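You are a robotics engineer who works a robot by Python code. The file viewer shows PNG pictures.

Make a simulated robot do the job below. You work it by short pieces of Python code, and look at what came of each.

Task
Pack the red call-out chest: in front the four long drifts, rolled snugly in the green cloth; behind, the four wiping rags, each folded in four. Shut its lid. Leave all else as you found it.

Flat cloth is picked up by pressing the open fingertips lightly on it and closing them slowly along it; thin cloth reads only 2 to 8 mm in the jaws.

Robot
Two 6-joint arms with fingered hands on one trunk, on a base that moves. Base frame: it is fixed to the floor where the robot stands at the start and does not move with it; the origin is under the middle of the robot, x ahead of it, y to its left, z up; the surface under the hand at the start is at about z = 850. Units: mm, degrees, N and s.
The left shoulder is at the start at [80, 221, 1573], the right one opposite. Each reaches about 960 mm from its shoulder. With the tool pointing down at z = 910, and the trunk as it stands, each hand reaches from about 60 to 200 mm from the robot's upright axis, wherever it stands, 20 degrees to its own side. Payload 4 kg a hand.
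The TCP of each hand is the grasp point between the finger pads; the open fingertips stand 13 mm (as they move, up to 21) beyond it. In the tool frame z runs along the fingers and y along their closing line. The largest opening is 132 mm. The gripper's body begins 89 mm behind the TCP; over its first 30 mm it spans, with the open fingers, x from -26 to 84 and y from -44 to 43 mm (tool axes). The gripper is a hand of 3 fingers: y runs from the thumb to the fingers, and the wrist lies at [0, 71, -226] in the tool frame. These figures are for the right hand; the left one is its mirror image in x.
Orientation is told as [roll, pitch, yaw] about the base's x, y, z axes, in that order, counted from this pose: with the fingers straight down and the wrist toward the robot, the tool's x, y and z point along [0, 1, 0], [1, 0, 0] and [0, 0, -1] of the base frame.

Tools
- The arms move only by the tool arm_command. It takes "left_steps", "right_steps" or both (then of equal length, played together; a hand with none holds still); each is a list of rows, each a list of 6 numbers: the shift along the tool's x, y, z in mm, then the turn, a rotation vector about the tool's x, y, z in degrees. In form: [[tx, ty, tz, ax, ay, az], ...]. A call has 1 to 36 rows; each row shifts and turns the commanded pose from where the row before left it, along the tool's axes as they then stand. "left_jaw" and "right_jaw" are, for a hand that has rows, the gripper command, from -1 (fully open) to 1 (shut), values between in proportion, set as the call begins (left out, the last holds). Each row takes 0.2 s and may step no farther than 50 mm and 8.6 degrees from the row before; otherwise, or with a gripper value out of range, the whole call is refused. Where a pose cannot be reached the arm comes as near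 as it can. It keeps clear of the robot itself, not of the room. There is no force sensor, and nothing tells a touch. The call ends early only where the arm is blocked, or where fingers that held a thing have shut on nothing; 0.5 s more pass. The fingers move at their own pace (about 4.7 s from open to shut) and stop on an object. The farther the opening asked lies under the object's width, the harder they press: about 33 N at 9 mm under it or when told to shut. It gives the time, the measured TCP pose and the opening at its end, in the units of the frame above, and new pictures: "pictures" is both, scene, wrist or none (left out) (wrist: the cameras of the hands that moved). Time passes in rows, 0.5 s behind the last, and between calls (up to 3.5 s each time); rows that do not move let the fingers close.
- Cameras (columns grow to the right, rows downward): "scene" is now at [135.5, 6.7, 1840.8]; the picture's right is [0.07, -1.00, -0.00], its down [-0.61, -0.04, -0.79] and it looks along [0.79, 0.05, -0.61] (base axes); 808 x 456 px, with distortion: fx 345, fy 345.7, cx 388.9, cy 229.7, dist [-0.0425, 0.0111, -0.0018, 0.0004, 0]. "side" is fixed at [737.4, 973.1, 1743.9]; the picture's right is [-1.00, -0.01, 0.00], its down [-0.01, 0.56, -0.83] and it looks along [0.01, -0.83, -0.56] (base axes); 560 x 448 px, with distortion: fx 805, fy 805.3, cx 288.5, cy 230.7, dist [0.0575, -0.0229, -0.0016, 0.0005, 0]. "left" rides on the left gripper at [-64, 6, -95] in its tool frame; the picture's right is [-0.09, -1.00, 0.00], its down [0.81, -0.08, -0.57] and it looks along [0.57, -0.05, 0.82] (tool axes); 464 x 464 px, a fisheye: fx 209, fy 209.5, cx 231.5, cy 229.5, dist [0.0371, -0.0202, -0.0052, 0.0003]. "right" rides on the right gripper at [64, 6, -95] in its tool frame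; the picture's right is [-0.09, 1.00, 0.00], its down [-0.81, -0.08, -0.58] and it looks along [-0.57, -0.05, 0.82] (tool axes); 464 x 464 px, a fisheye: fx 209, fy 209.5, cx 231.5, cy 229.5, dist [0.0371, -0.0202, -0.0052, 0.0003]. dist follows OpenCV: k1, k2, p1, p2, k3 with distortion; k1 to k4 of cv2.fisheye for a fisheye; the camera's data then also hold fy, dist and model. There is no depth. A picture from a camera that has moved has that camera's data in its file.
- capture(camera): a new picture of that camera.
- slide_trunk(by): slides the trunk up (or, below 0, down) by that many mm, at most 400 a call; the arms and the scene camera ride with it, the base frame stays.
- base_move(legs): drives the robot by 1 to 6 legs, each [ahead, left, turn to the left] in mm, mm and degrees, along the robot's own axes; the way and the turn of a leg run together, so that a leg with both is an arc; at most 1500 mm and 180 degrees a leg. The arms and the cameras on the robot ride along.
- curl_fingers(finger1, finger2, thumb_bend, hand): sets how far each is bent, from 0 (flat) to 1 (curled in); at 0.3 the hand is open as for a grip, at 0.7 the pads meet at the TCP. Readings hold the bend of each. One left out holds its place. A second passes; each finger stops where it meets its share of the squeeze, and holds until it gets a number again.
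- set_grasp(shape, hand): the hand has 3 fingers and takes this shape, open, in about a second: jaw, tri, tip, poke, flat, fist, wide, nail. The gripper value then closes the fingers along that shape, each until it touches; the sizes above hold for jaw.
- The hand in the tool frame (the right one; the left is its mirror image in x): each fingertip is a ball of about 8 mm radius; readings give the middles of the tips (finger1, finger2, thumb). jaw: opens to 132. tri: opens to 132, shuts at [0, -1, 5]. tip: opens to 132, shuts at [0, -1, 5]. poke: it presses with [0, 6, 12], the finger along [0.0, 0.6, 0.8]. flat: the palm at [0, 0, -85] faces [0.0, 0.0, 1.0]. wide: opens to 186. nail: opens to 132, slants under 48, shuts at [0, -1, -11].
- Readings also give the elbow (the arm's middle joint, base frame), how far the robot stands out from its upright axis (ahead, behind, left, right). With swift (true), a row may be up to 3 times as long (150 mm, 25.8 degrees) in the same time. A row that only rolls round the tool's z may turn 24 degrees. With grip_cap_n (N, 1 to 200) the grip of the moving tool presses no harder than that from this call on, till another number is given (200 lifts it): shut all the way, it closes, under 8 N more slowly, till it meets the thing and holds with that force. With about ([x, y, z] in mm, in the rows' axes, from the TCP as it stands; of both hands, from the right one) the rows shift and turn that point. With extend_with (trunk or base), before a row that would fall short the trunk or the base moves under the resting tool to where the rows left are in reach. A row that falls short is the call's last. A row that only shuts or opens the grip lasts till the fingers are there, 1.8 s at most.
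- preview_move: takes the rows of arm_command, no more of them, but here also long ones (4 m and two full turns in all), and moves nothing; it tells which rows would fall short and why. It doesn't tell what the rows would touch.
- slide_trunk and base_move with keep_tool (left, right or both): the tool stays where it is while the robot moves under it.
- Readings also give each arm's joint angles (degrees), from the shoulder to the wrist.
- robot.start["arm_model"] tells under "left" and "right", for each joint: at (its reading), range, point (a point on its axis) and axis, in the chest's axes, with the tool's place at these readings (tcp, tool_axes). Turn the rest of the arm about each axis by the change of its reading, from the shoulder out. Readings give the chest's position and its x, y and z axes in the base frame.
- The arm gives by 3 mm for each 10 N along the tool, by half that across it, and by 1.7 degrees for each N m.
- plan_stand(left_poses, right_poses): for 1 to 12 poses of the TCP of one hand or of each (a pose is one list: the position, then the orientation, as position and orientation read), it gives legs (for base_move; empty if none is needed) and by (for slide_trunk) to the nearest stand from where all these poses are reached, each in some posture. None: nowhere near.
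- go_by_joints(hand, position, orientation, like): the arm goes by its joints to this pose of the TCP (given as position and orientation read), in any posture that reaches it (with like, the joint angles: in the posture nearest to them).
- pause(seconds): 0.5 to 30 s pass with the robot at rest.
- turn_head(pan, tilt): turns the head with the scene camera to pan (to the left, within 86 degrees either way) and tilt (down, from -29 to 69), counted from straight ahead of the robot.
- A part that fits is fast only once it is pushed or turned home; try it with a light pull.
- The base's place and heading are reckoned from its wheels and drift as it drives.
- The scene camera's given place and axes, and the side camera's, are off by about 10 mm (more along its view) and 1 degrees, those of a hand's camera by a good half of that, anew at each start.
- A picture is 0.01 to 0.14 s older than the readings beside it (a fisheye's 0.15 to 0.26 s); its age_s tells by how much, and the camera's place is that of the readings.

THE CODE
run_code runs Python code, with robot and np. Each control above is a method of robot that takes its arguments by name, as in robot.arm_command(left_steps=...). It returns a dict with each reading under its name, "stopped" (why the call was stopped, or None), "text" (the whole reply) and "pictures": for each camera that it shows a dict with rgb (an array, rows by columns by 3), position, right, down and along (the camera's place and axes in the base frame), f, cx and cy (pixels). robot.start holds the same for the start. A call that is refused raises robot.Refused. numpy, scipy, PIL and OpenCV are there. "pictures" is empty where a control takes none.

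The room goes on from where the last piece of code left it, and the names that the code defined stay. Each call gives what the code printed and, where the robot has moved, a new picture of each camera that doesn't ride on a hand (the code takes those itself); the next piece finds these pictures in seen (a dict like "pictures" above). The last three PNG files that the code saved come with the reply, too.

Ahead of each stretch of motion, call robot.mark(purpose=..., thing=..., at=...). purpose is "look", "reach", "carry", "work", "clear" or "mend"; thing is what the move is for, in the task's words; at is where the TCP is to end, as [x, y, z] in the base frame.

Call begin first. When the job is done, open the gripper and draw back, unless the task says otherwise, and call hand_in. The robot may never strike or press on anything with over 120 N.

Request:
begin()

```text
The code runs in /workdir/runs/start0.
time: 0.0
left_position: [629.1, 261.3, 985.5]
left_orientation: [0.0, 0.1, 0.0]
left_finger_gap: 131.9
left_shape: jaw
left_bend: [0.3, 0.3, 0.3]
left_fingertips: [[-11.3, 73.9, 5.0], [11.4, 73.3, 5.2], [-0.1, -75.3, 3.6]]
left_joint angles: [3.8, 46.4, 0.0, 28.1, -2.6, -114.3, -4.0]
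left_elbow: [377.0, 240.0, 1342.0]
right_position: [623.5, -273.9, 985.5]
right_orientation: [0.0, 0.1, 0.0]
right_finger_gap: 131.9
right_shape: jaw
right_bend: [0.3, 0.3, 0.3]
right_fingertips: [[12.1, 74.1, 4.7], [-12.4, 74.2, 4.4], [-0.1, -74.6, 4.3]]
right_joint angles: [5.0, 44.3, 0.0, 32.1, -3.6, -116.1, -5.4]
right_elbow: [368.0, -246.0, 1331.0]
trunk travel left (down, up): [-826.0, 14.0]
robot x, y, heading: [-1.5, 0.4, -0.0]
stands out: [760.0, 290.0, 300.0, 320.0]
chest position: [6.0, 0.0, 1573.1]
chest axes: [[1.0, 0.0, -0.0038], [0.0, 1.0, 0.0], [0.0038, 0.0, 1.0]]
head pan, tilt: [3.9, 37.4]
at 0 s; pictures: scene, side
```

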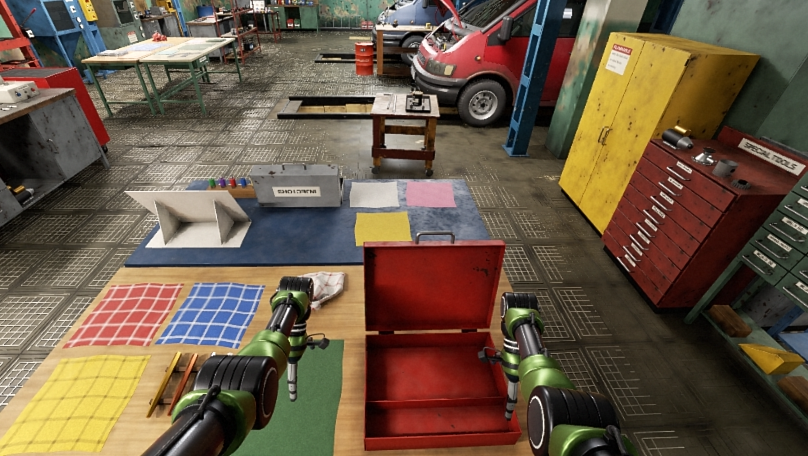

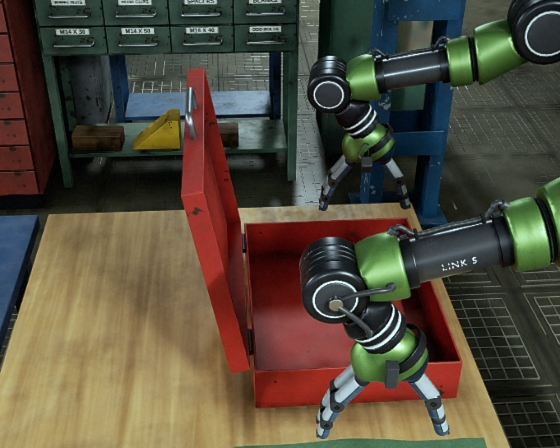

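```python
import numpy as np, cv2
from PIL import Image
print(robot.start.keys())
print({k:(v if k not in('pictures','text') else None) for k,v in robot.start.items()})
pics={}
for c in ['scene','side','left','right']:
    r=robot.capture(camera=c)
    p=r['pictures'][c]
    pics[c]=p
    print(c,{k:v for k,v in p.items() if k!='rgb'})
def save(p,name,scale=2,box=None):
    im=Image.fromarray(p['rgb'] if isinstance(p,dict) else p)
    if box: im=im.crop(box)
    im=im.resize((int(im.width*scale),int(im.height*scale)),Image.LANCZOS)
    im.save(name)
save(pics['scene'],'scene.png',3,(0,150,540,456))
save(pics['left'],'left.png',2)
save(pics['right'],'right.png',2)
```

```text
dict_keys(['stopped', 'text', 'time', 'left_position', 'left_orientation', 'left_finger_gap', 'left_shape', 'left_bend', 'left_fingertips', 'left_joint angles', 'left_elbow', 'right_position', 'right_orientation', 'right_finger_gap', 'right_shape', 'right_bend', 'right_fingertips', 'right_joint angles', 'right_elbow', 'trunk travel left (down, up)', 'robot x, y, heading', 'stands out', 'chest position', 'chest axes', 'head pan, tilt', 'pictures', 'arm_model'])
{'stopped': None, 'text': None, 'time': 0.0, 'left_position': [629.1, 261.3, 985.5], 'left_orientation': [0.0, 0.1, 0.0], 'left_finger_gap': 131.9, 'left_shape': 'jaw', 'left_bend': [0.3, 0.3, 0.3], 'left_fingertips': [[-11.3, 73.9, 5.0], [11.4, 73.3, 5.2], [-0.1, -75.3, 3.6]], 'left_joint angles': [3.8, 46.4, 0.0, 28.1, -2.6, -114.3, -4.0], 'left_elbow': [377.0, 240.0, 1342.0], 'right_position': [623.5, -273.9, 985.5], 'right_orientation': [0.0, 0.1, 0.0], 'right_finger_gap': 131.9, 'right_shape': 'jaw', 'right_bend': [0.3, 0.3, 0.3], 'right_fingertips': [[12.1, 74.1, 4.7], [-12.4, 74.2, 4.4], [-0.1, -74.6, 4.3]], 'right_joint angles': [5.0,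 44.3, 0.0, 32.1, -3.6, -116.1, -5.4], 'right_elbow': [368.0, -246.0, 1331.0], 'trunk travel left (down, up)': [-826.0, 14.0], 'robot x, y, heading': [-1.5, 0.4, -0.0], 'stands out': [760.0, 290.0, 300.0, 320.0], 'chest position': [6.0, 0.0, 1573.1], 'chest axes': [[1.0, 0.0, -0.0038], [0.0, 1.0, 0.0], [0.0038, 0.0, 1.0]], 'head pan, tilt': [3.9, 37.4], 'pictures': None, 'arm_model': {'left': {'at': [3.77, 46.35, 0.0, 28.13, -2.63, -114.28, -3.96], 'range': [[-107.0, 107.0], [-66.0, 124.0], [0.0, 0.0], [2.0, 147.0], [-164.0, 164.0], [-115.0, 115.0], [-172.0, 172.0]], 'point': [[73.6, 220.9, 104.0], [74.0, 220.9, 0.4], [155.5, 226.2, -76.9], [371.8, 240.4, -229.8], [467.1, 246.7, -295.3], [690.9, 261.4, -356.7], [646.3, 261.4, -410.6]], 'axis': [[-0.0038, 0.0, 1.0], [0.0657, -0.9978, 0.0003], [0.0, 0.0, 0.0], [0.0657, -0.9978, 0.0003], [-0.9625, -0.0633, 0.2639], [0.0536, -0.9976, -0.0439], [0.6382, 0.0004, 0.7699]], 'slides': [False, False, False, False, False, False, False], 'tcp': [621.6, 261.3, -582.7], 'tool_axes': [[-0.0003, 1.0, -0.0002], [1.0, 0.0003, 0.006], [0.006, -0.0002, -1.0]]}, 'right': {'at': [4.96, 44.26, 0.0, 32.12, -3.57, -116.13, -5.37], 'range': [[-107.0, 107.0], [-66.0, 124.0], [0.0, 0.0], [2.0, 147.0], [-164.0, 164.0], [-115.0, 115.0], [-172.0, 172.0]], 'point': [[73.6, -220.8, 104.0], [74.0, -220.8, 0.4], [152.5, -227.6, -79.8], [362.7, -245.8, -240.5], [460.0, -254.2, -302.8], [685.4, -273.7, -356.7], [640.7, -273.8, -410.6]], 'axis': [[0.0038, 0.0, -1.0], [-0.0864, -0.9963, -0.0003], [0.0, 0.0, 0.0], [-0.0864, -0.9963, -0.0003], [0.9691, -0.084, -0.2318], [-0.0719, -0.9956, 0.0603], [-0.6386, -0.0005, -0.7695]], 'slides': [False, False, False, False, False, False, False], 'tcp': [615.9, -273.8, -582.7], 'tool_axes': [[-0.0001, 1.0, -0.0005], [1.0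, 0.0001, 0.0055], [0.0055, -0.0005, -1.0]]}}}
scene {'position': array([ 135.5,    6.7, 1840.8]), 'right': array([ 6.780e-02, -9.977e-01, -3.000e-04]), 'down': array([-0.6094, -0.0412, -0.7918]), 'along': array([ 0.79  ,  0.0539, -0.6108]), 'f': 345.0, 'cx': 388.9, 'cy': 229.7, 'fy': 345.7, 'dist': array([-0.0425,  0.0111, -0.0018,  0.0004,  0.    ]), 'model': 'radial', 'age_s': 0.05}
side {'position': array([ 737.4,  973.1, 1743.9]), 'right': array([-0.9999, -0.0121,  0.    ]), 'down': array([-0.0068,  0.5565, -0.8308]), 'along': array([ 0.0101, -0.8308, -0.5565]), 'f': 805.0, 'cx': 288.5, 'cy': 230.7, 'fy': 805.3, 'dist': array([ 0.0575, -0.0229, -0.0016,  0.0005,  0.    ]), 'model': 'radial', 'age_s': 0.086}
left {'position': array([ 634.6,  197.6, 1080.4]), 'right': array([-0.9958, -0.0921,  0.0028]), 'down': array([-0.0737,  0.8139,  0.5762]), 'along': array([-0.0554,  0.5736, -0.8173]), 'f': 209.0, 'cx': 231.5, 'cy': 229.5, 'fy': 209.5, 'dist': array([ 0.0371, -0.0202, -0.0052,  0.0003]), 'model': 'fisheye', 'age_s': 0.199}
right {'position': array([ 629.7, -209.7, 1080.4]), 'right': array([ 0.9956, -0.0935, -0.0034]), 'down': array([-0.0745, -0.8149,  0.5747]), 'along': array([-0.0565, -0.5719, -0.8183]), 'f': 209.0, 'cx': 231.5, 'cy': 229.5, 'fy': 209.5, 'dist': array([ 0.0371, -0.0202, -0.0052,  0.0003]), 'model': 'fisheye', 'age_s': 0.166}
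at 0 s; pictures: scene.png, left.png, right.png
```

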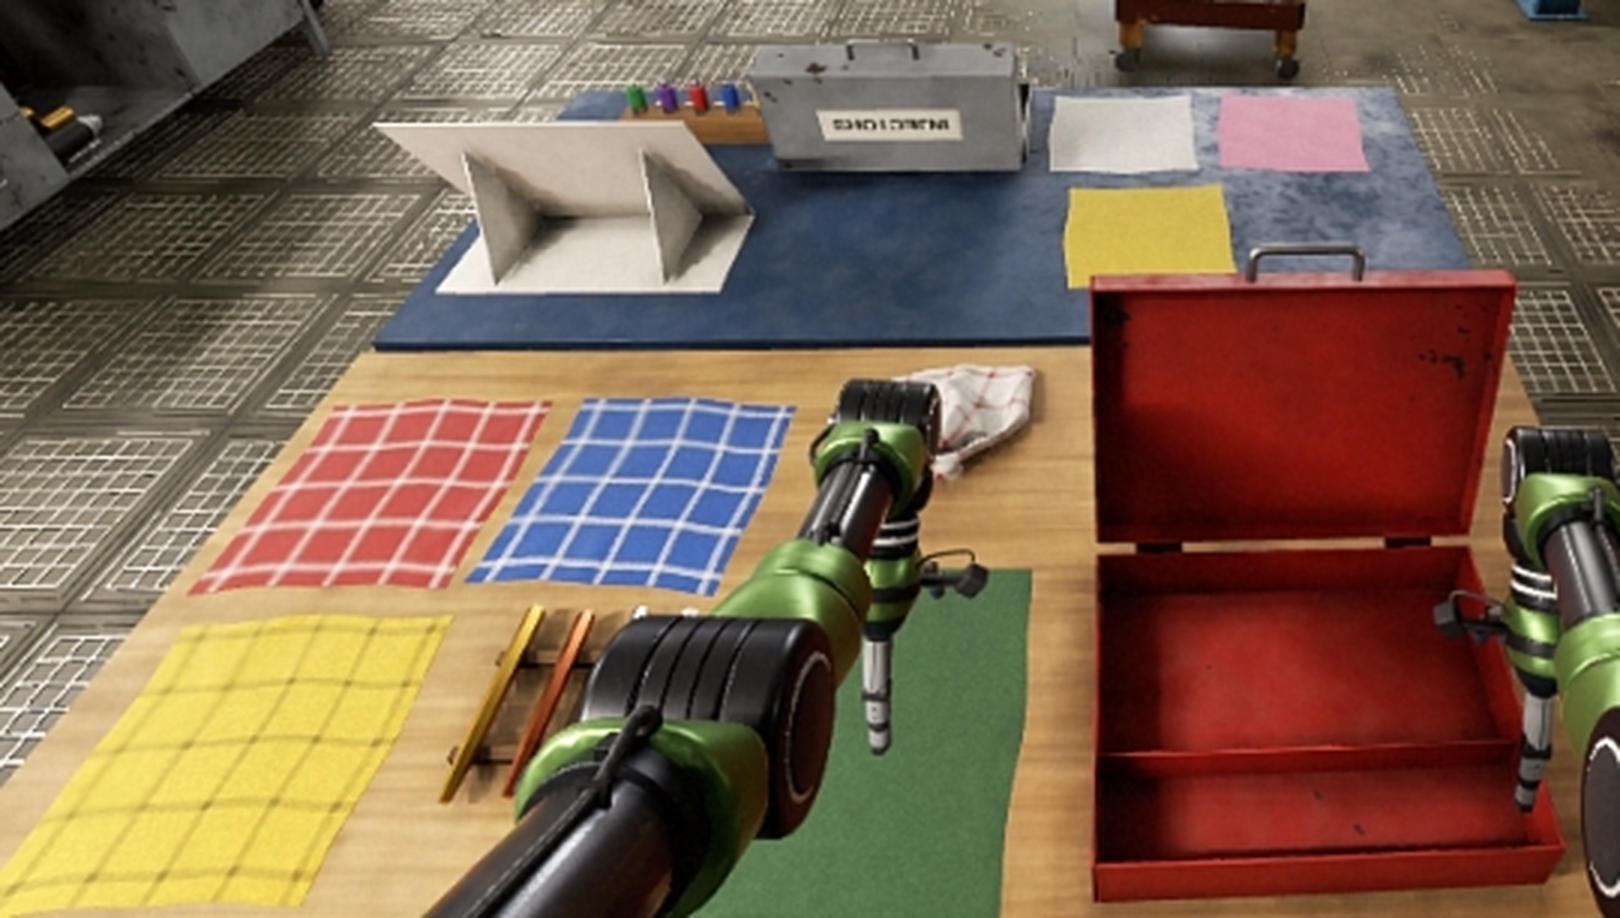

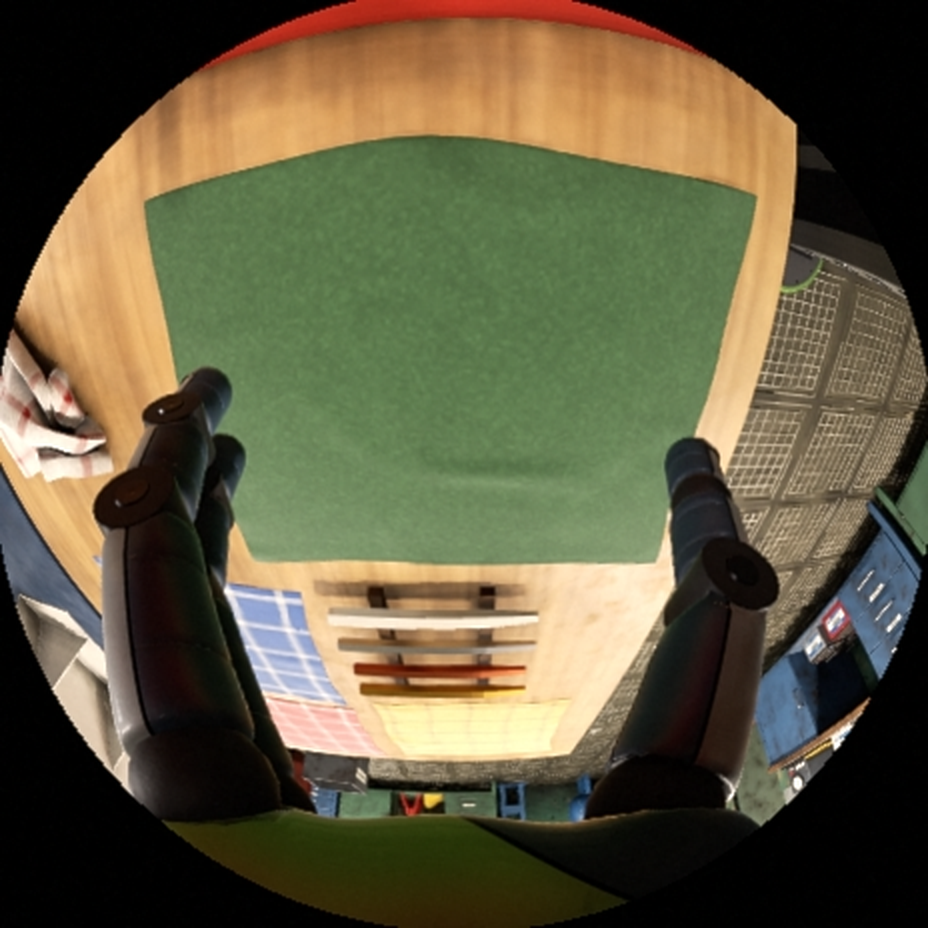

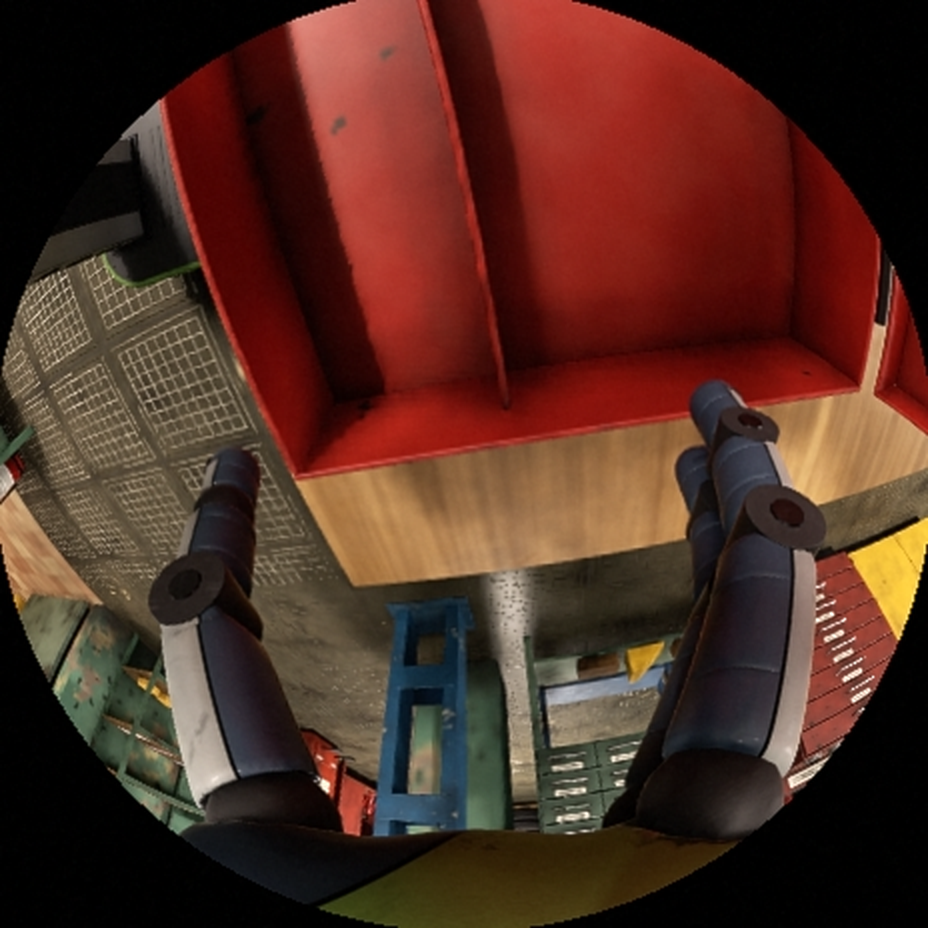

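```python
from scipy.spatial.transform import Rotation as Rot
from PIL import ImageDraw
def Kmat(p): return np.array([[p['f'],0,p['cx']],[0,p.get('fy',p['f']),p['cy']],[0,0,1.]])
def Rc(p): return np.array([p['right'],p['down'],p['along']],float)
def ray(p,uv):
    uv=np.array(uv,float).reshape(-1,1,2)
    if p['model']=='fisheye':
        xd=(uv[:,0,0]-p['cx'])/p['f']; yd=(uv[:,0,1]-p['cy'])/p['fy']
        rd=np.hypot(xd,yd); th=rd.copy(); k=p['dist']
        for i in range(20):
            th=rd/(1+k[0]*th**2+k[1]*th**4+k[2]*th**6+k[3]*th**8)
        s=np.sin(th)/np.maximum(rd,1e-9)
        d=np.stack([xd*s,yd*s,np.cos(th)],1)
    else:
        n=cv2.undistortPoints(uv,Kmat(p),np.array(p['dist'],float)).reshape(-1,2)
        d=np.c_[n,np.ones(len(n))]
    d=d@Rc(p); return d/np.linalg.norm(d,axis=1,keepdims=True)
def onz(p,uv,z=850):
    d=ray(p,uv); o=np.array(p['position'],float)
    t=(z-o[2])/d[:,2]
    return o+d*t[:,None]
def proj(p,P):
    P=np.array(P,float).reshape(-1,3); c=(P-p['position'])@Rc(p).T
    k=p['dist']
    if p['model']=='fisheye':
        r=np.hypot(c[:,0],c[:,1]); th=np.arctan2(r,c[:,2])
        td=th*(1+k[0]*th**2+k[1]*th**4+k[2]*th**6+k[3]*th**8)
        td=np.where(th>1.35,10,td)
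        x=c[:,0]/np.maximum(r,1e-9)*td; y=c[:,1]/np.maximum(r,1e-9)*td
    else:
        z=np.maximum(c[:,2],1e-3)
        a=c[:,0]/z; b=c[:,1]/z; r2=a*a+b*b
        m=1+k[0]*r2+k[1]*r2**2+k[4]*r2**3
        x=a*m+2*k[2]*a*b+k[3]*(r2+2*a*a); y=b*m+k[2]*(r2+2*b*b)+2*k[3]*a*b
        x=np.where(r2>3,100,x)
    return np.stack([x*p['f']+p['cx'],y*p['fy']+p['cy']],1)
def top(p,xr,yr,z=850,s=1.0,grid=50,name=None,pts=None):
    # image up = +x, image left = +y
    H=int((xr[1]-xr[0])*s); W=int((yr[1]-yr[0])*s)
    X=xr[1]-(np.arange(H)+.5)/s; Y=yr[1]-(np.arange(W)+.5)/s
    XX,YY=np.meshgrid(X,Y,indexing='ij')
    uv=proj(p,np.stack([XX.ravel(),YY.ravel(),np.full(XX.size,z)],1)).astype(np.float32)
    im=cv2.remap(np.ascontiguousarray(p['rgb']),uv[:,0].reshape(H,W),uv[:,1].reshape(H,W),cv2.INTER_CUBIC)
    I=Image.fromarray(im)
    if grid:
        d=ImageDraw.Draw(I,'RGBA')
        for x in range(int(np.ceil(xr[0]/grid))*grid,int(xr[1])+1,grid):
            v=(xr[1]-x)*s; d.line([(0,v),(W,v)],fill=(255,255,255,70)); d.text((2,v),str(x),fill=(0,255,255,255))
        for y in range(int(np.ceil(yr[0]/grid))*grid,int(yr[1])+1,grid):
            u=(yr[1]-y)*s; d.line([(u,0),(u,H)],fill=(255,255,255,70)); d.text((u+2,2),str(y),fill=(0,255,255,255))
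        if pts is not None:
            for q in pts:
                u=(yr[1]-q[1])*s; v=(xr[1]-q[0])*s; d.ellipse([u-3,v-3,u+3,v+3],outline=(255,0,255,255))
    if name: I.save(name)
    return I
def tri(obs):
    A=np.zeros((3,3)); b=np.zeros(3)
    for p,uv in obs:
        d=ray(p,uv)[0]; M=np.eye(3)-np.outer(d,d); A+=M; b+=M@p['position']
    P=np.linalg.solve(A,b)
    return P,[np.round(proj(p,P)[0]-uv,1) for p,uv in obs]
top(pics['scene'],(350,1300),(-450,1150),850,1.0,100,'top_scene.png')
top(pics['left'],(400,1100),(50,800),850,1.4,50,'top_left.png')
save(pics['side'],'side.png',2.5)
```

```text
at 0 s; pictures: top_scene.png, top_left.png, side.png
```

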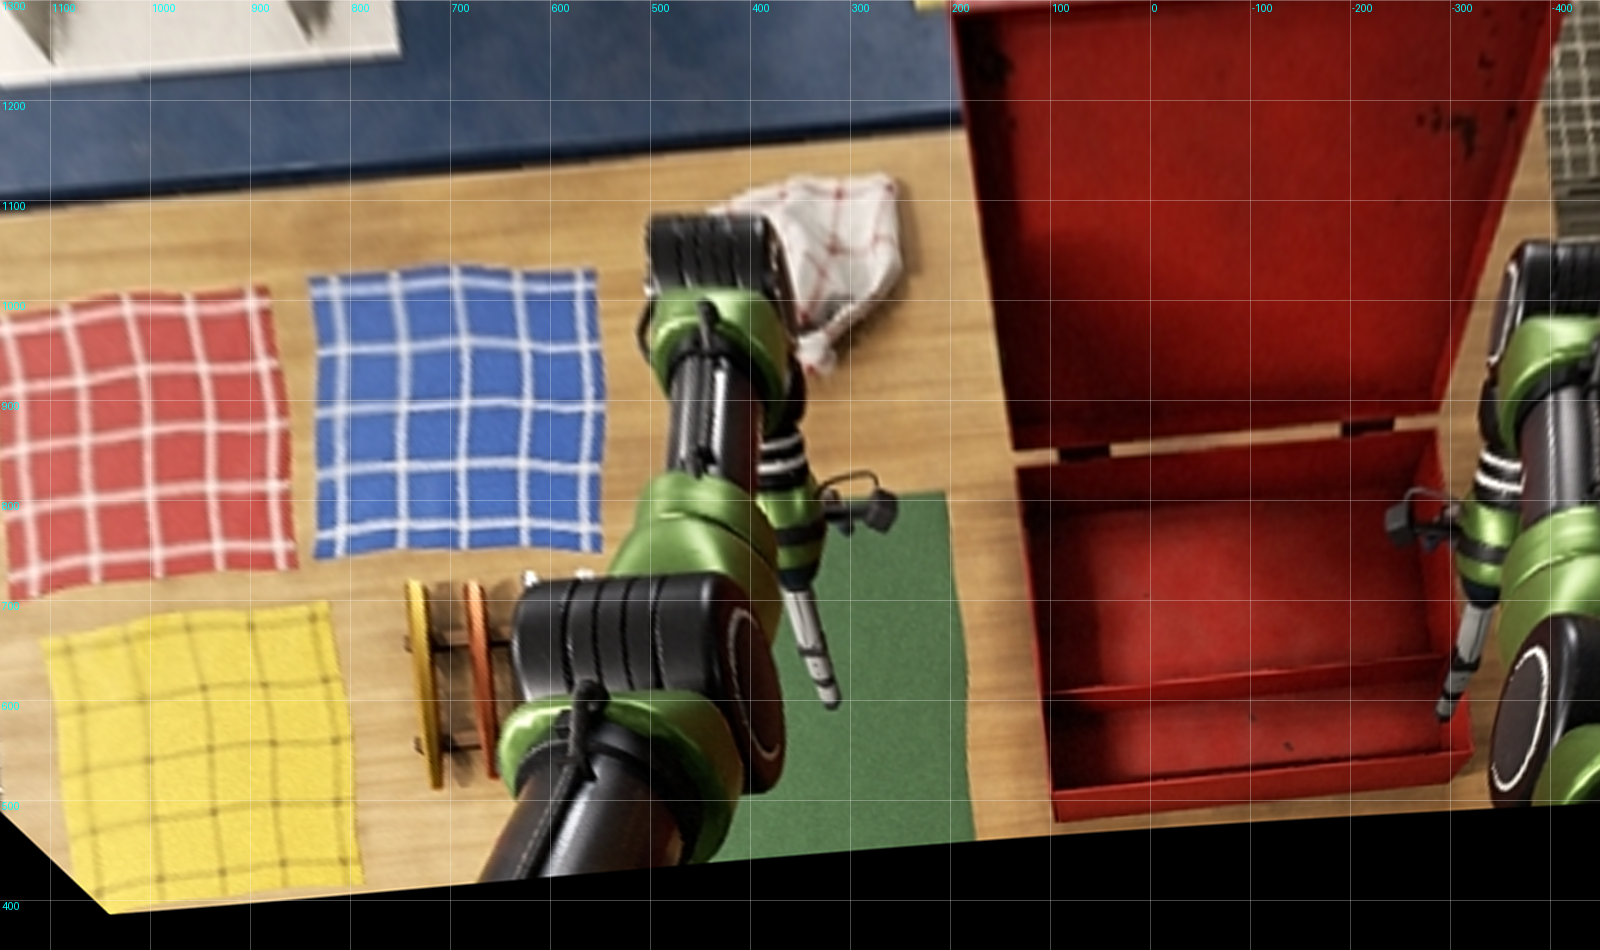

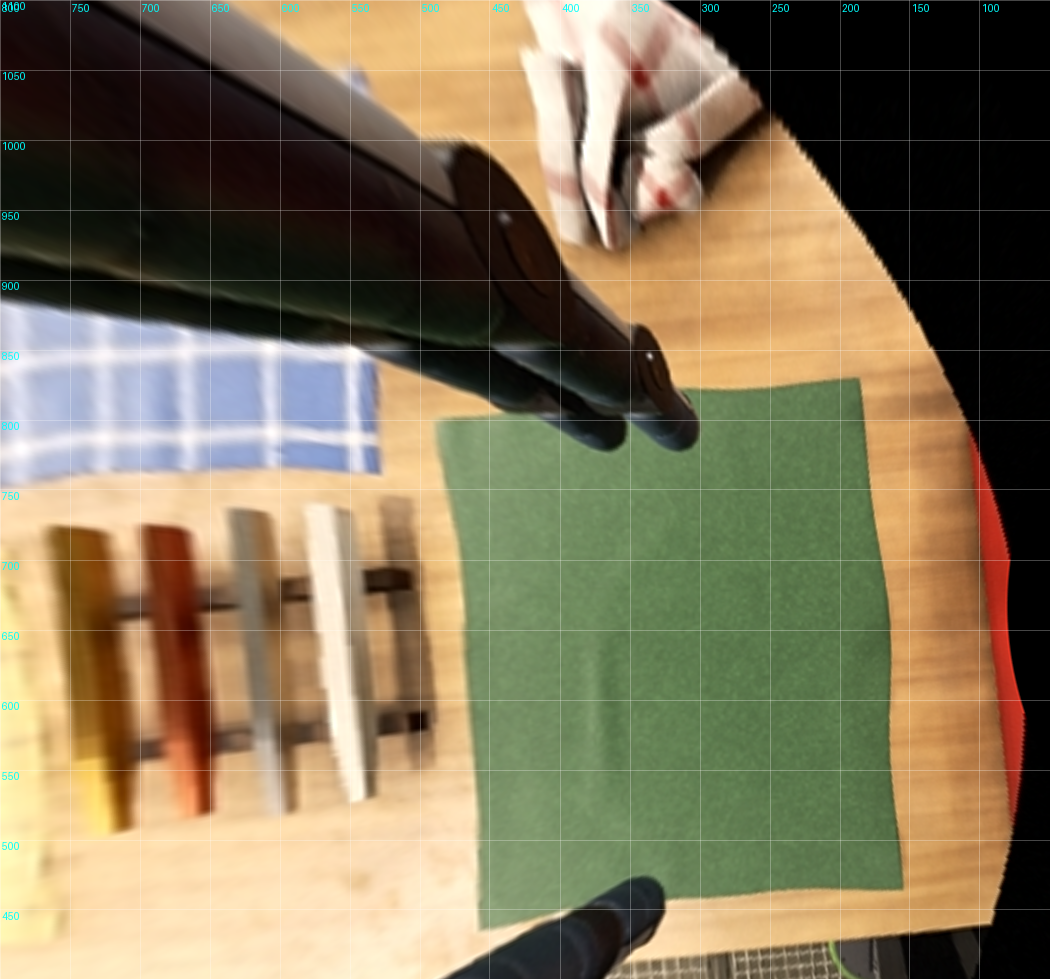

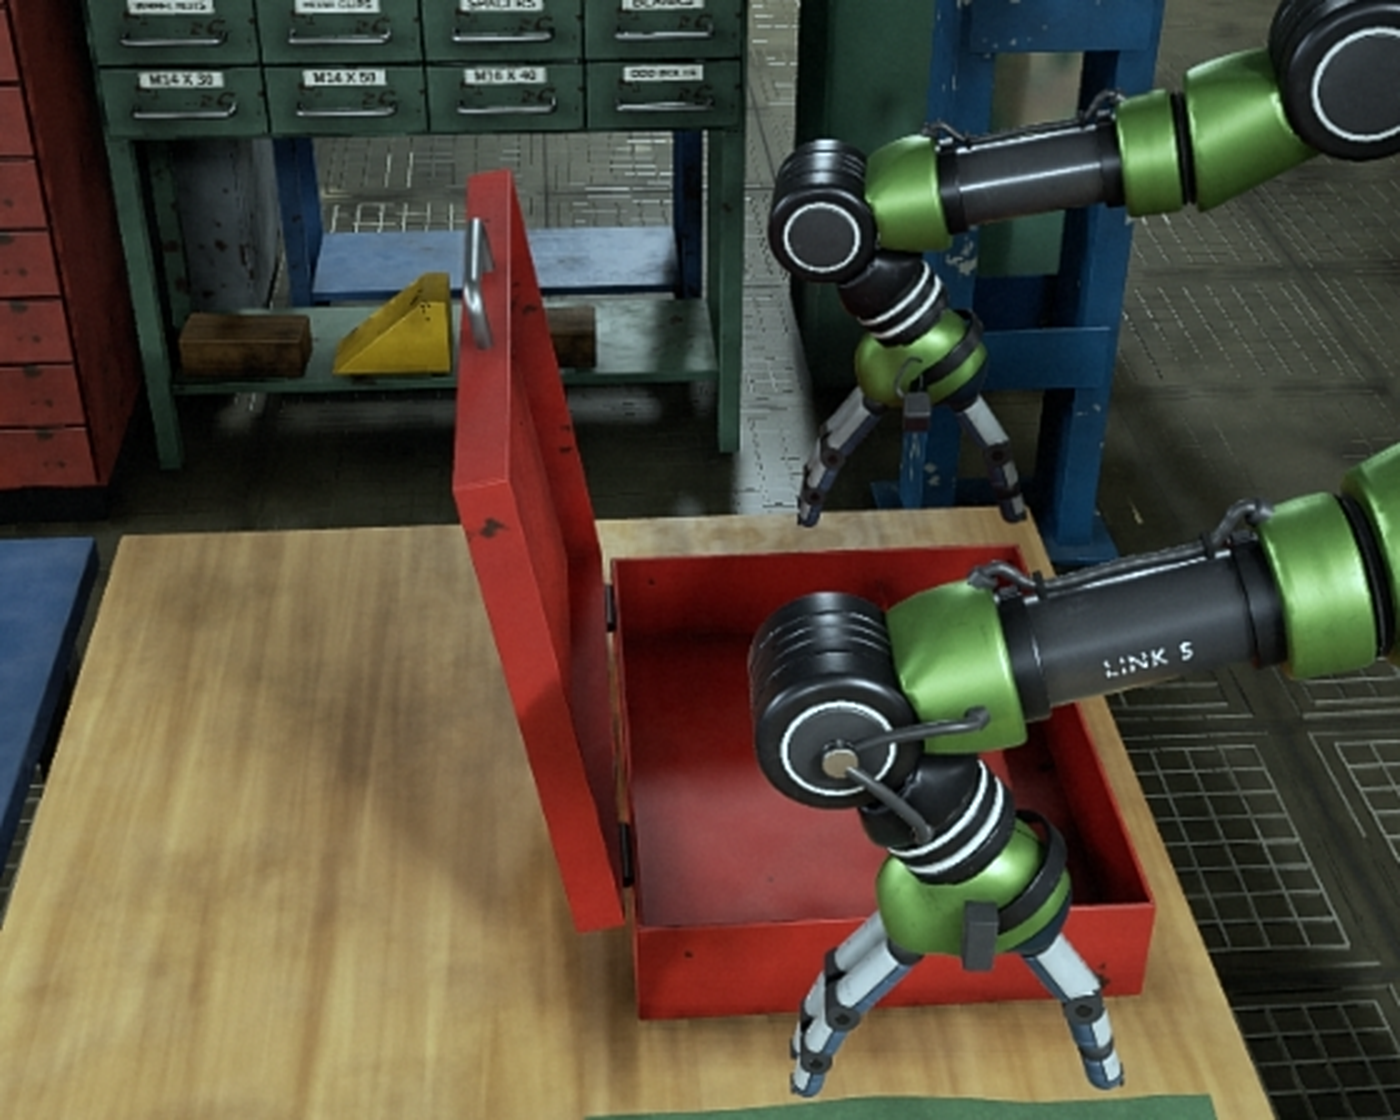

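```python
save(pics['left'],'z1.png',8,(145,270,285,365))
save(pics['scene'],'z2.png',5,(350,310,540,456))
# chest corners: scene / side / right camera
S=pics['scene'];D=pics['side'];Rr=pics['right'];L=pics['left']
def sc(u,v): return np.array([(u+.5)/3-.5,(v+.5)/3-.5+150])
def sd(u,v): return np.array([(u+.5)/2.5-.5,(v+.5)/2.5-.5])
def wc(u,v): return np.array([(u+.5)/2-.5,(v+.5)/2-.5])
print('FR top',tri([(S,sc(1565,846)),(D,sd(1019,546)),(Rr,wc(296,478))]))
print('BR top',tri([(S,sc(1470,547)),(D,sd(613,559)),(Rr,wc(860,390))]))
print('FL top',tri([(S,sc(1093,864)),(D,sd(1154,904))]))
print('BL top',tri([(S,sc(1098,556)),(D,sd(636,927))]))
print('FL bot',tri([(S,sc(1094,900)),(D,sd(1141,993))]))
print('lid L',tri([(S,sc(1091,291)),(D,sd(509,482))]),tri([(S,sc(1092,277)),(D,sd(453,488))]))
print('lid R',tri([(S,sc(1516,285)),(D,sd(511,169))]),tri([(S,sc(1508,270)),(D,sd(469,174))]))
print('green far right',tri([(S,sc(1032,570)),(L,wc(145,202))]))
print('divider R',tri([(S,sc(1515,741)),(Rr,wc(506,408))]))
for z in (100,200,300): print(z,onz(Rr,[wc(110,262),wc(135,287),wc(195,275)],z).round(),onz(L,[wc(822,265),wc(800,291)],z).round())
print(onz(Rr,[wc(354,586),wc(240,365)]),onz(L,[wc(797,125),wc(745,400),wc(568,755)]))
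```

```text
FR top (array([ 528.02258474, -314.91783778,  913.13009045]), [array([ 4.4, -1.9]), array([-0.3, -0.7]), array([ -4.8, -12. ])])
BR top (array([ 828.86825852, -276.75858922,  924.61354504]), [array([ 2.7, -3.6]), array([ 2.5, -1. ]), array([ -5. , -12.2])])
FL top (array([487.92785044,  89.72675063, 918.48616805]), [array([ 1.4, -2.4]), array([3.8, 2.3])])
BL top (array([790.4965007 , 120.68702315, 921.8646439 ]), [array([ 1.4, -2.7]), array([4.8, 4.1])])
FL bot (array([486.71538156,  91.45735647, 846.42812298]), [array([ 1.6, -2.7]), array([4.3, 2.6])])
lid L (array([ 850.85313127,  124.71227751, 1228.78785068]), [array([ 0.4, -1. ]), array([1.5, 1.7])]) (array([ 877.5061077 ,  126.80652446, 1225.01840475]), [array([ 0.6, -1.4]), array([2.3, 2.6])])
lid R (array([ 887.70480464, -266.36384004, 1228.71357528]), [array([ 0.5, -1.5]), array([1.5, 2.2])]) (array([ 914.89510946, -265.03200501, 1225.06981984]), [array([ 0.5, -1.7]), array([1.7, 2.6])])
green far right (array([753.09497894, 189.32791476, 935.10873776]), [array([-0.4, -1.1]), array([ 3.6, -2.8])])
divider R (array([ 635.20452924, -299.08772513,  886.76847051]), [array([ 4.2, -3. ]), array([ -6.9, -12.7])])
100 [[-371. -125.  100.]
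 [-296. -227.  100.]
 [ -73. -255.  100.]] [[-391.  117.  100.]
 [-327.  220.  100.]]
200 [[-269. -133.  200.]
 [-201. -225.  200.]
 [  -1. -250.  200.]] [[-286.  125.  200.]
 [-229.  218.  200.]]
300 [[-167. -142.  300.]
 [-107. -224.  300.]
 [  71. -246.  300.]] [[-181.  134.  300.]
 [-131.  216.  300.]]
[[ 501.21677837 -501.62329263  850.        ]
 [ 478.22101529 -284.2779418   850.        ]] [[ 438.75320313   92.1364125   850.        ]
 [ 424.52012149  289.88749073  850.        ]
 [ 333.25829125 1086.97620619  850.        ]]
at 0 s; pictures: z1.png, z2.png
```

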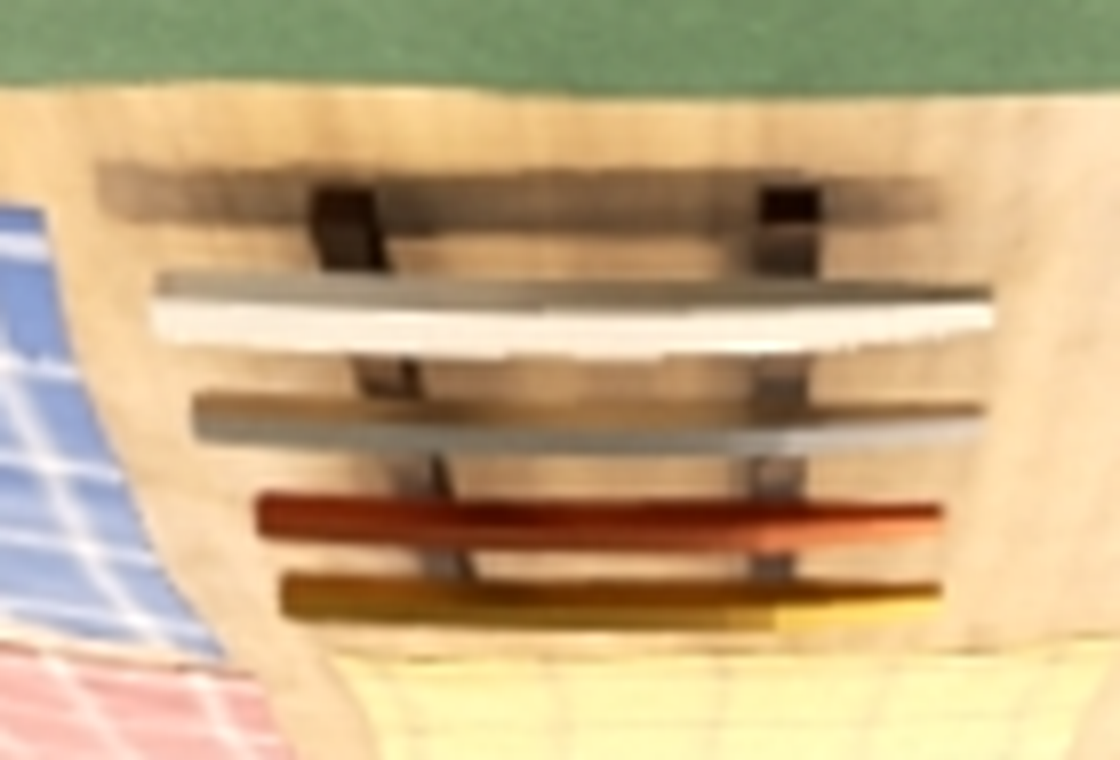

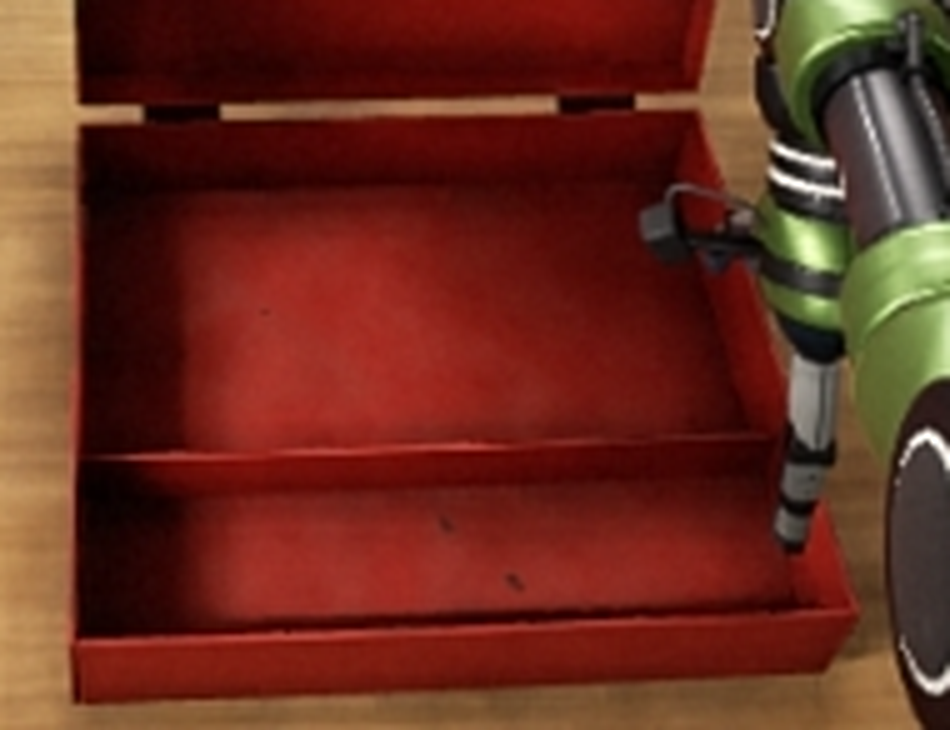

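```python
R0=np.array([[0,1,0],[1,0,0],[0,0,-1]],float).T  # columns: tool axes
def Rtool(o): return Rot.from_euler('xyz',o,degrees=True).as_matrix()@R0
def pose(r,h): return np.array(r[h+'_position'],float),Rtool(r[h+'_orientation'])
def tips(r,h):
    P,R=pose(r,h); return P+np.array(r[h+'_fingertips'])@R.T
def crops(items,name,half=14,s=10,cols=5):
    ims=[]
    for p,uv in items:
        u,v=int(round(uv[0])),int(round(uv[1]))
        im=Image.fromarray(p['rgb']).crop((u-half,v-half,u+half+1,v+half+1))
        im=im.point(lambda a:255*(a/255)**0.6).resize(((2*half+1)*s,)*2,Image.BICUBIC)
        d=ImageDraw.Draw(im); cx=(uv[0]-u+half+.5)*s; cy=(uv[1]-v+half+.5)*s
        d.line([(cx-6,cy),(cx+6,cy)],fill=(255,0,255)); d.line([(cx,cy-6),(cx,cy+6)],fill=(255,0,255))
        if len(uv)>2: d.ellipse([cx-uv[2]*s,cy-uv[2]*s,cx+uv[2]*s,cy+uv[2]*s],outline=(255,255,0))
        d.text((2,2),'%.1f %.1f'%(uv[0],uv[1]),fill=(0,255,255)); ims.append(im)
    w=ims[0].width; rows=(len(ims)+cols-1)//cols
    O=Image.new('RGB',(w*min(cols,len(ims)),w*rows))
    for i,im in enumerate(ims): O.paste(im,((i%cols)*w,(i//cols)*w))
    O.save(name)
st=robot.start
tl,tr=tips(st,'left'),tips(st,'right')
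def it(p,P): 
    uv=proj(p,P)[0]; return (p,[uv[0],uv[1],8*p['f']/np.linalg.norm(P-p['position'])])
crops([it(L,tl[0]),it(L,tl[1]),it(L,tl[2]),it(Rr,tr[0]),it(Rr,tr[1]),it(Rr,tr[2])],'z1.png',25,8,3)
crops([it(S,tl[2]),it(S,tr[2]),it(D,tl[1]),it(D,tl[2]),it(D,tr[0]),it(D,tr[2])],'z2.png',25,8,3)
```

```text
at 0 s; pictures: z1.png, z2.png
```

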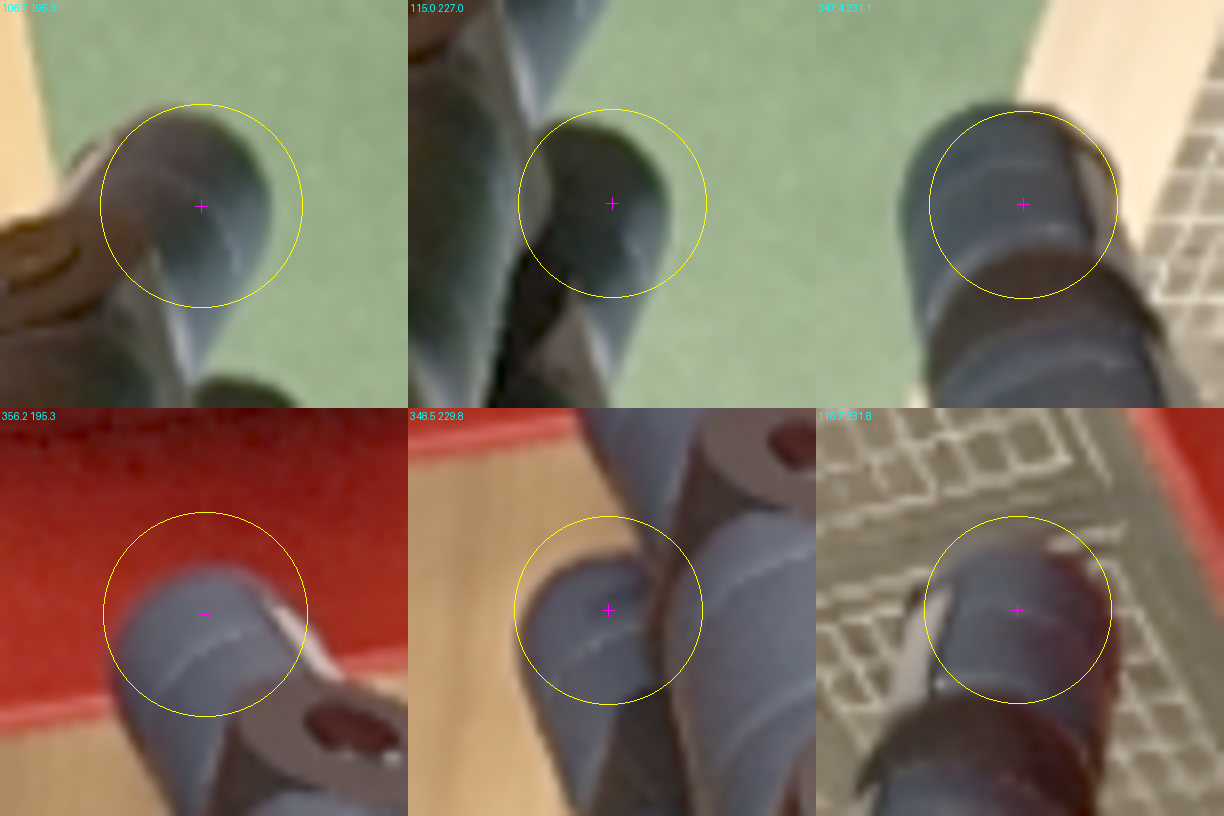

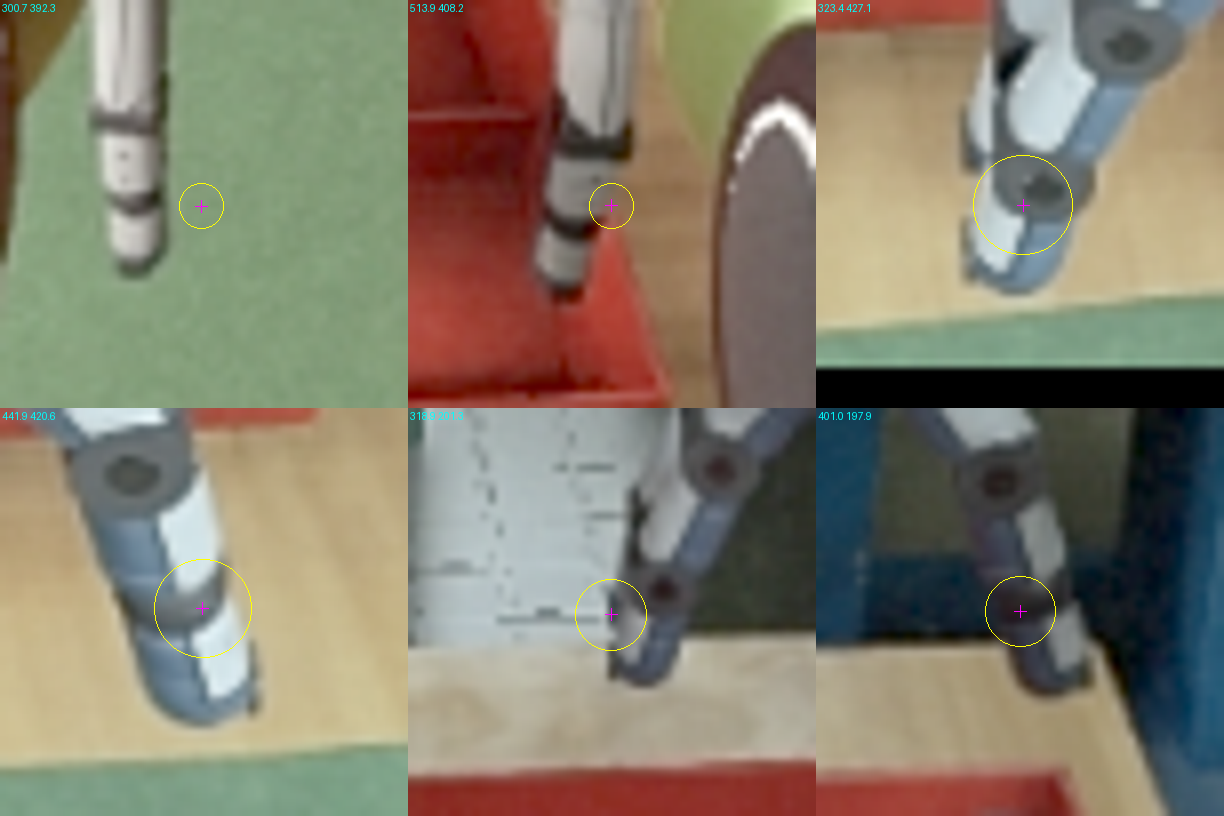

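```python
from scipy.optimize import least_squares
CAL={c:np.zeros(6) for c in ['scene','side','left','right']}
for c in pics: pics[c]['cam']=c
def cor(p,e=None):
    e=CAL[p['cam']] if e is None else e
    R=Rc(p); U,_,Vt=np.linalg.svd(R); R=U@Vt
    q=dict(p); q['position']=np.array(p['position'],float)+e[:3]@R
    Rn=Rot.from_rotvec(np.radians(e[3:])).as_matrix().T@R
    q['right'],q['down'],q['along']=Rn
    return q
KN=[(L,tl[0],(103.4,195.6),1),(L,tl[1],(110.8,228.3),1),(L,tl[2],(345.5,231.6),1),
    (Rr,tr[0],(356.3,200.8),1),(Rr,tr[1],(348.3,233.6),1),(Rr,tr[2],(116.4,234.9),1),
    (S,tl[2],(292.3,397.9),.7),(S,tr[2],(507.8,416.7),.7),
    (D,tl[1],(322.4,432.4),1),(D,tl[2],(441.6,428.6),1),(D,tr[0],(322.9,206.0),1),(D,tr[2],(404.8,204.0),1)]
PT={ # name:(obs, plane tag)
'FR':([(S,sc(1565,846)),(D,sd(1019,546)),(Rr,wc(296,478))],'rim'),
'BR':([(S,sc(1470,547)),(D,sd(613,559)),(Rr,wc(860,390))],'rim'),
'FL':([(S,sc(1093,864)),(D,sd(1154,904))],'rim'),
'BL':([(S,sc(1098,556)),(D,sd(636,927))],'rim'),
'FLb':([(S,sc(1094,900)),(D,sd(1141,993))],'tab'),
'lidL':([(S,sc(1091,291)),(D,sd(509,482))],'lid'),
'lidR':([(S,sc(1516,285)),(D,sd(511,169))],'lid'),
'gFR':([(S,sc(1032,570)),(L,wc(145,202)),(D,sd(585,1117))],'tab'),
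'gNR':([(L,wc(757,197)),(D,sd(1210,1096))],'tab'),
'div':([(S,sc(1515,741)),(Rr,wc(506,408))],None),
'tabNR':([(D,sd(1026,506)),(Rr,wc(354,586))],'tab'),
'blueNR':([(S,sc(712,597)),(L,wc(302,592))],'tab'),
'yelFR':([(S,sc(452,616)),(L,wc(371,703))],'tab'),
}
def BA(verbose=True):
    cams=list(CAL); names=list(PT); planes=sorted({t for _,t in PT.values() if t})
    P0=[]
    for n in names:
        obs,t=PT[n]
        P0.append(onz(cor(obs[0][0]),obs[0][1],850)[0] if t=='tab' else tri([(cor(p),uv) for p,uv in obs])[0])
    z0=[np.mean([P0[i][2] for i,n in enumerate(names) if PT[n][1]==t]) for t in planes]
    x0=np.r_[np.concatenate([CAL[c] for c in cams]),np.ravel(P0),z0]
    def f(x,show=False):
        E={c:x[6*i:6*i+6] for i,c in enumerate(cams)}; P=x[24:24+3*len(names)].reshape(-1,3); Z=dict(zip(planes,x[24+3*len(names):]))
        r=[]; cache={}
        def cc(p):
            if id(p) not in cache: cache[id(p)]=cor(p,E[p['cam']])
            return cache[id(p)]
        for c in cams:
            k=1 if c in('scene','side') else .55
            r+=list(E[c][:3]/(np.array([7,7,14])*k))+list(E[c][3:]/(.7*k))
        for p,X,uv,s in KN:
            e=(proj(cc(p),X)[0]-uv); r+=list(e/s)
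            if show: print(' kn',p['cam'],e.round(1))
        for i,n in enumerate(names):
            es=[]
            for p,uv in PT[n][0]:
                e=proj(cc(p),P[i])[0]-uv; r+=list(e/.7); es.append(e.round(1))
            if PT[n][1]: r.append((P[i][2]-Z[PT[n][1]])/.7)
            if show: print(n,P[i].round(1),es)
        if 'tab' in Z: r.append((Z['tab']-ZT[0])/ZT[1])
        if show: print(Z)
        return np.array(r)
    s=least_squares(f,x0,loss='soft_l1')
    for i,c in enumerate(cams): CAL[c]=s.x[6*i:6*i+6]
    if verbose: f(s.x,True); print({c:CAL[c].round(2) for c in cams})
    return dict(zip(names,s.x[24:24+3*len(names)].reshape(-1,3)))
ZT=[850,4]
W=BA()
```

```text
kn left [-0.2  0.3]
 kn left [ 1.  -0.8]
 kn left [-0.2  0.2]
 kn right [ 0.1 -0.5]
 kn right [0.1 1. ]
 kn right [-0.   0.3]
 kn scene [ 0.5 -0.8]
 kn scene [-0.  -0.9]
 kn side [0.8 0.3]
 kn side [ 0.1 -0.1]
 kn side [0.2 0.4]
 kn side [0.5 0.5]
FR [ 536.6 -318.9  924.8] [array([-0. ,  0.5]), array([-0.5, -0.5]), array([-0.1, -0.1])]
BR [ 841.8 -286.7  924.8] [array([-0.1, -0.5]), array([-0. , -0.4]), array([-0.3, -0.2])]
FL [494.2  74.9 925. ] [array([-0.1,  0.7]), array([-0.4,  0. ])]
BL [799.5 107.1 924.8] [array([ 0.1, -0.7]), array([0.2, 0. ])]
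FLb [493.1  75.8 852.6] [array([-0.1,  0.7]), array([-0.4,  0. ])]
lidL [ 858.9  116.3 1232.4] [array([-0.7,  0.3]), array([-0.1, -0.6])]
lidR [ 903.  -279.2 1232.9] [array([0.2, 0.4]), array([-0.2,  0.3])]
gFR [824.5 187.  852.5] [array([-0.3, -0.1]), array([-0.2, -0.3]), array([0.1, 0.2])]
gNR [464.8 156.5 852.5] [array([ 0., -0.]), array([0. , 0.1])]
div [ 640.8 -303.1  901.1] [array([ 0.3, -0.2]), array([-0.1, -0.1])]
tabNR [ 505.5 -493.8  852.5] [array([0.4, 0.1]), array([ 0.3, -0. ])]
blueNR [756.4 525.4 852.5] [array([0. , 0.4]), array([-0.2,  0.1])]
yelFR [708.5 793.9 852.4] [array([ 0.2, -0.3]), array([0.3, 0.3])]
{'lid': np.float64(1232.6029256638892), 'rim': np.float64(924.8537104636937), 'tab': np.float64(852.4785897190144)}
{'scene': array([-0.45, -0.71,  4.21,  0.68,  0.7 , -0.96]), 'side': array([ 1.5 , -2.95, -2.46,  0.2 , -0.33, -1.04]), 'left': array([ 2.25, -0.73,  0.71, -0.16, -0.06, -0.05]), 'right': array([ 0.14, -2.18,  0.15,  0.19,  0.01, -0.33])}
at 0 s; pictures: none, as the robot has not moved
```

```python
LOG=[]
def keep(r):
    global cur
    cur=r; LOG.append({k:v for k,v in r.items() if k not in('pictures','text')})
    for c,p in r.get('pictures',{}).items(): p['cam']=c
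    return r
def cap(c):
    r=robot.capture(camera=c); p=r['pictures'][c]; p['cam']=c; return p
robot.mark(purpose='look',thing='green cloth and drifts',at=st['left_position'])
r=keep(robot.turn_head(pan=15,tilt=62))
S2=r['pictures']['scene']
save(S2,'z1.png',2)
print(r['text'])
```

```text
time: 1.3
left_position: [629.1, 261.1, 985.6]
left_orientation: [0.0, 0.2, 0.0]
left_finger_gap: 131.9
left_shape: jaw
left_bend: [0.3, 0.3, 0.3]
left_fingertips: [[-11.3, 73.9, 5.0], [11.4, 73.3, 5.2], [-0.1, -75.3, 3.6]]
left_joint angles: [3.8, 46.5, 0.0, 27.9, -2.6, -114.2, -4.0]
left_elbow: [377.0, 240.0, 1343.0]
right_position: [623.4, -273.7, 985.1]
right_orientation: [0.0, 0.2, 0.0]
right_finger_gap: 131.9
right_shape: jaw
right_bend: [0.3, 0.3, 0.3]
right_fingertips: [[12.1, 74.1, 4.7], [-12.4, 74.2, 4.4], [-0.1, -74.6, 4.3]]
right_joint angles: [4.9, 44.4, 0.0, 31.7, -3.6, -116.0, -5.3]
right_elbow: [368.0, -246.0, 1332.0]
trunk travel left (down, up): [-826.0, 14.0]
robot x, y, heading: [-1.5, 0.4, -0.0]
stands out: [760.0, 290.0, 300.0, 320.0]
chest position: [6.0, -0.1, 1573.1]
chest axes: [[1.0, 0.0, -0.0038], [0.0, 1.0, 0.0], [0.0038, 0.0, 1.0]]
head pan, tilt: [15.0, 62.0]
at 1 s; pictures: scene, side, z1.png
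```

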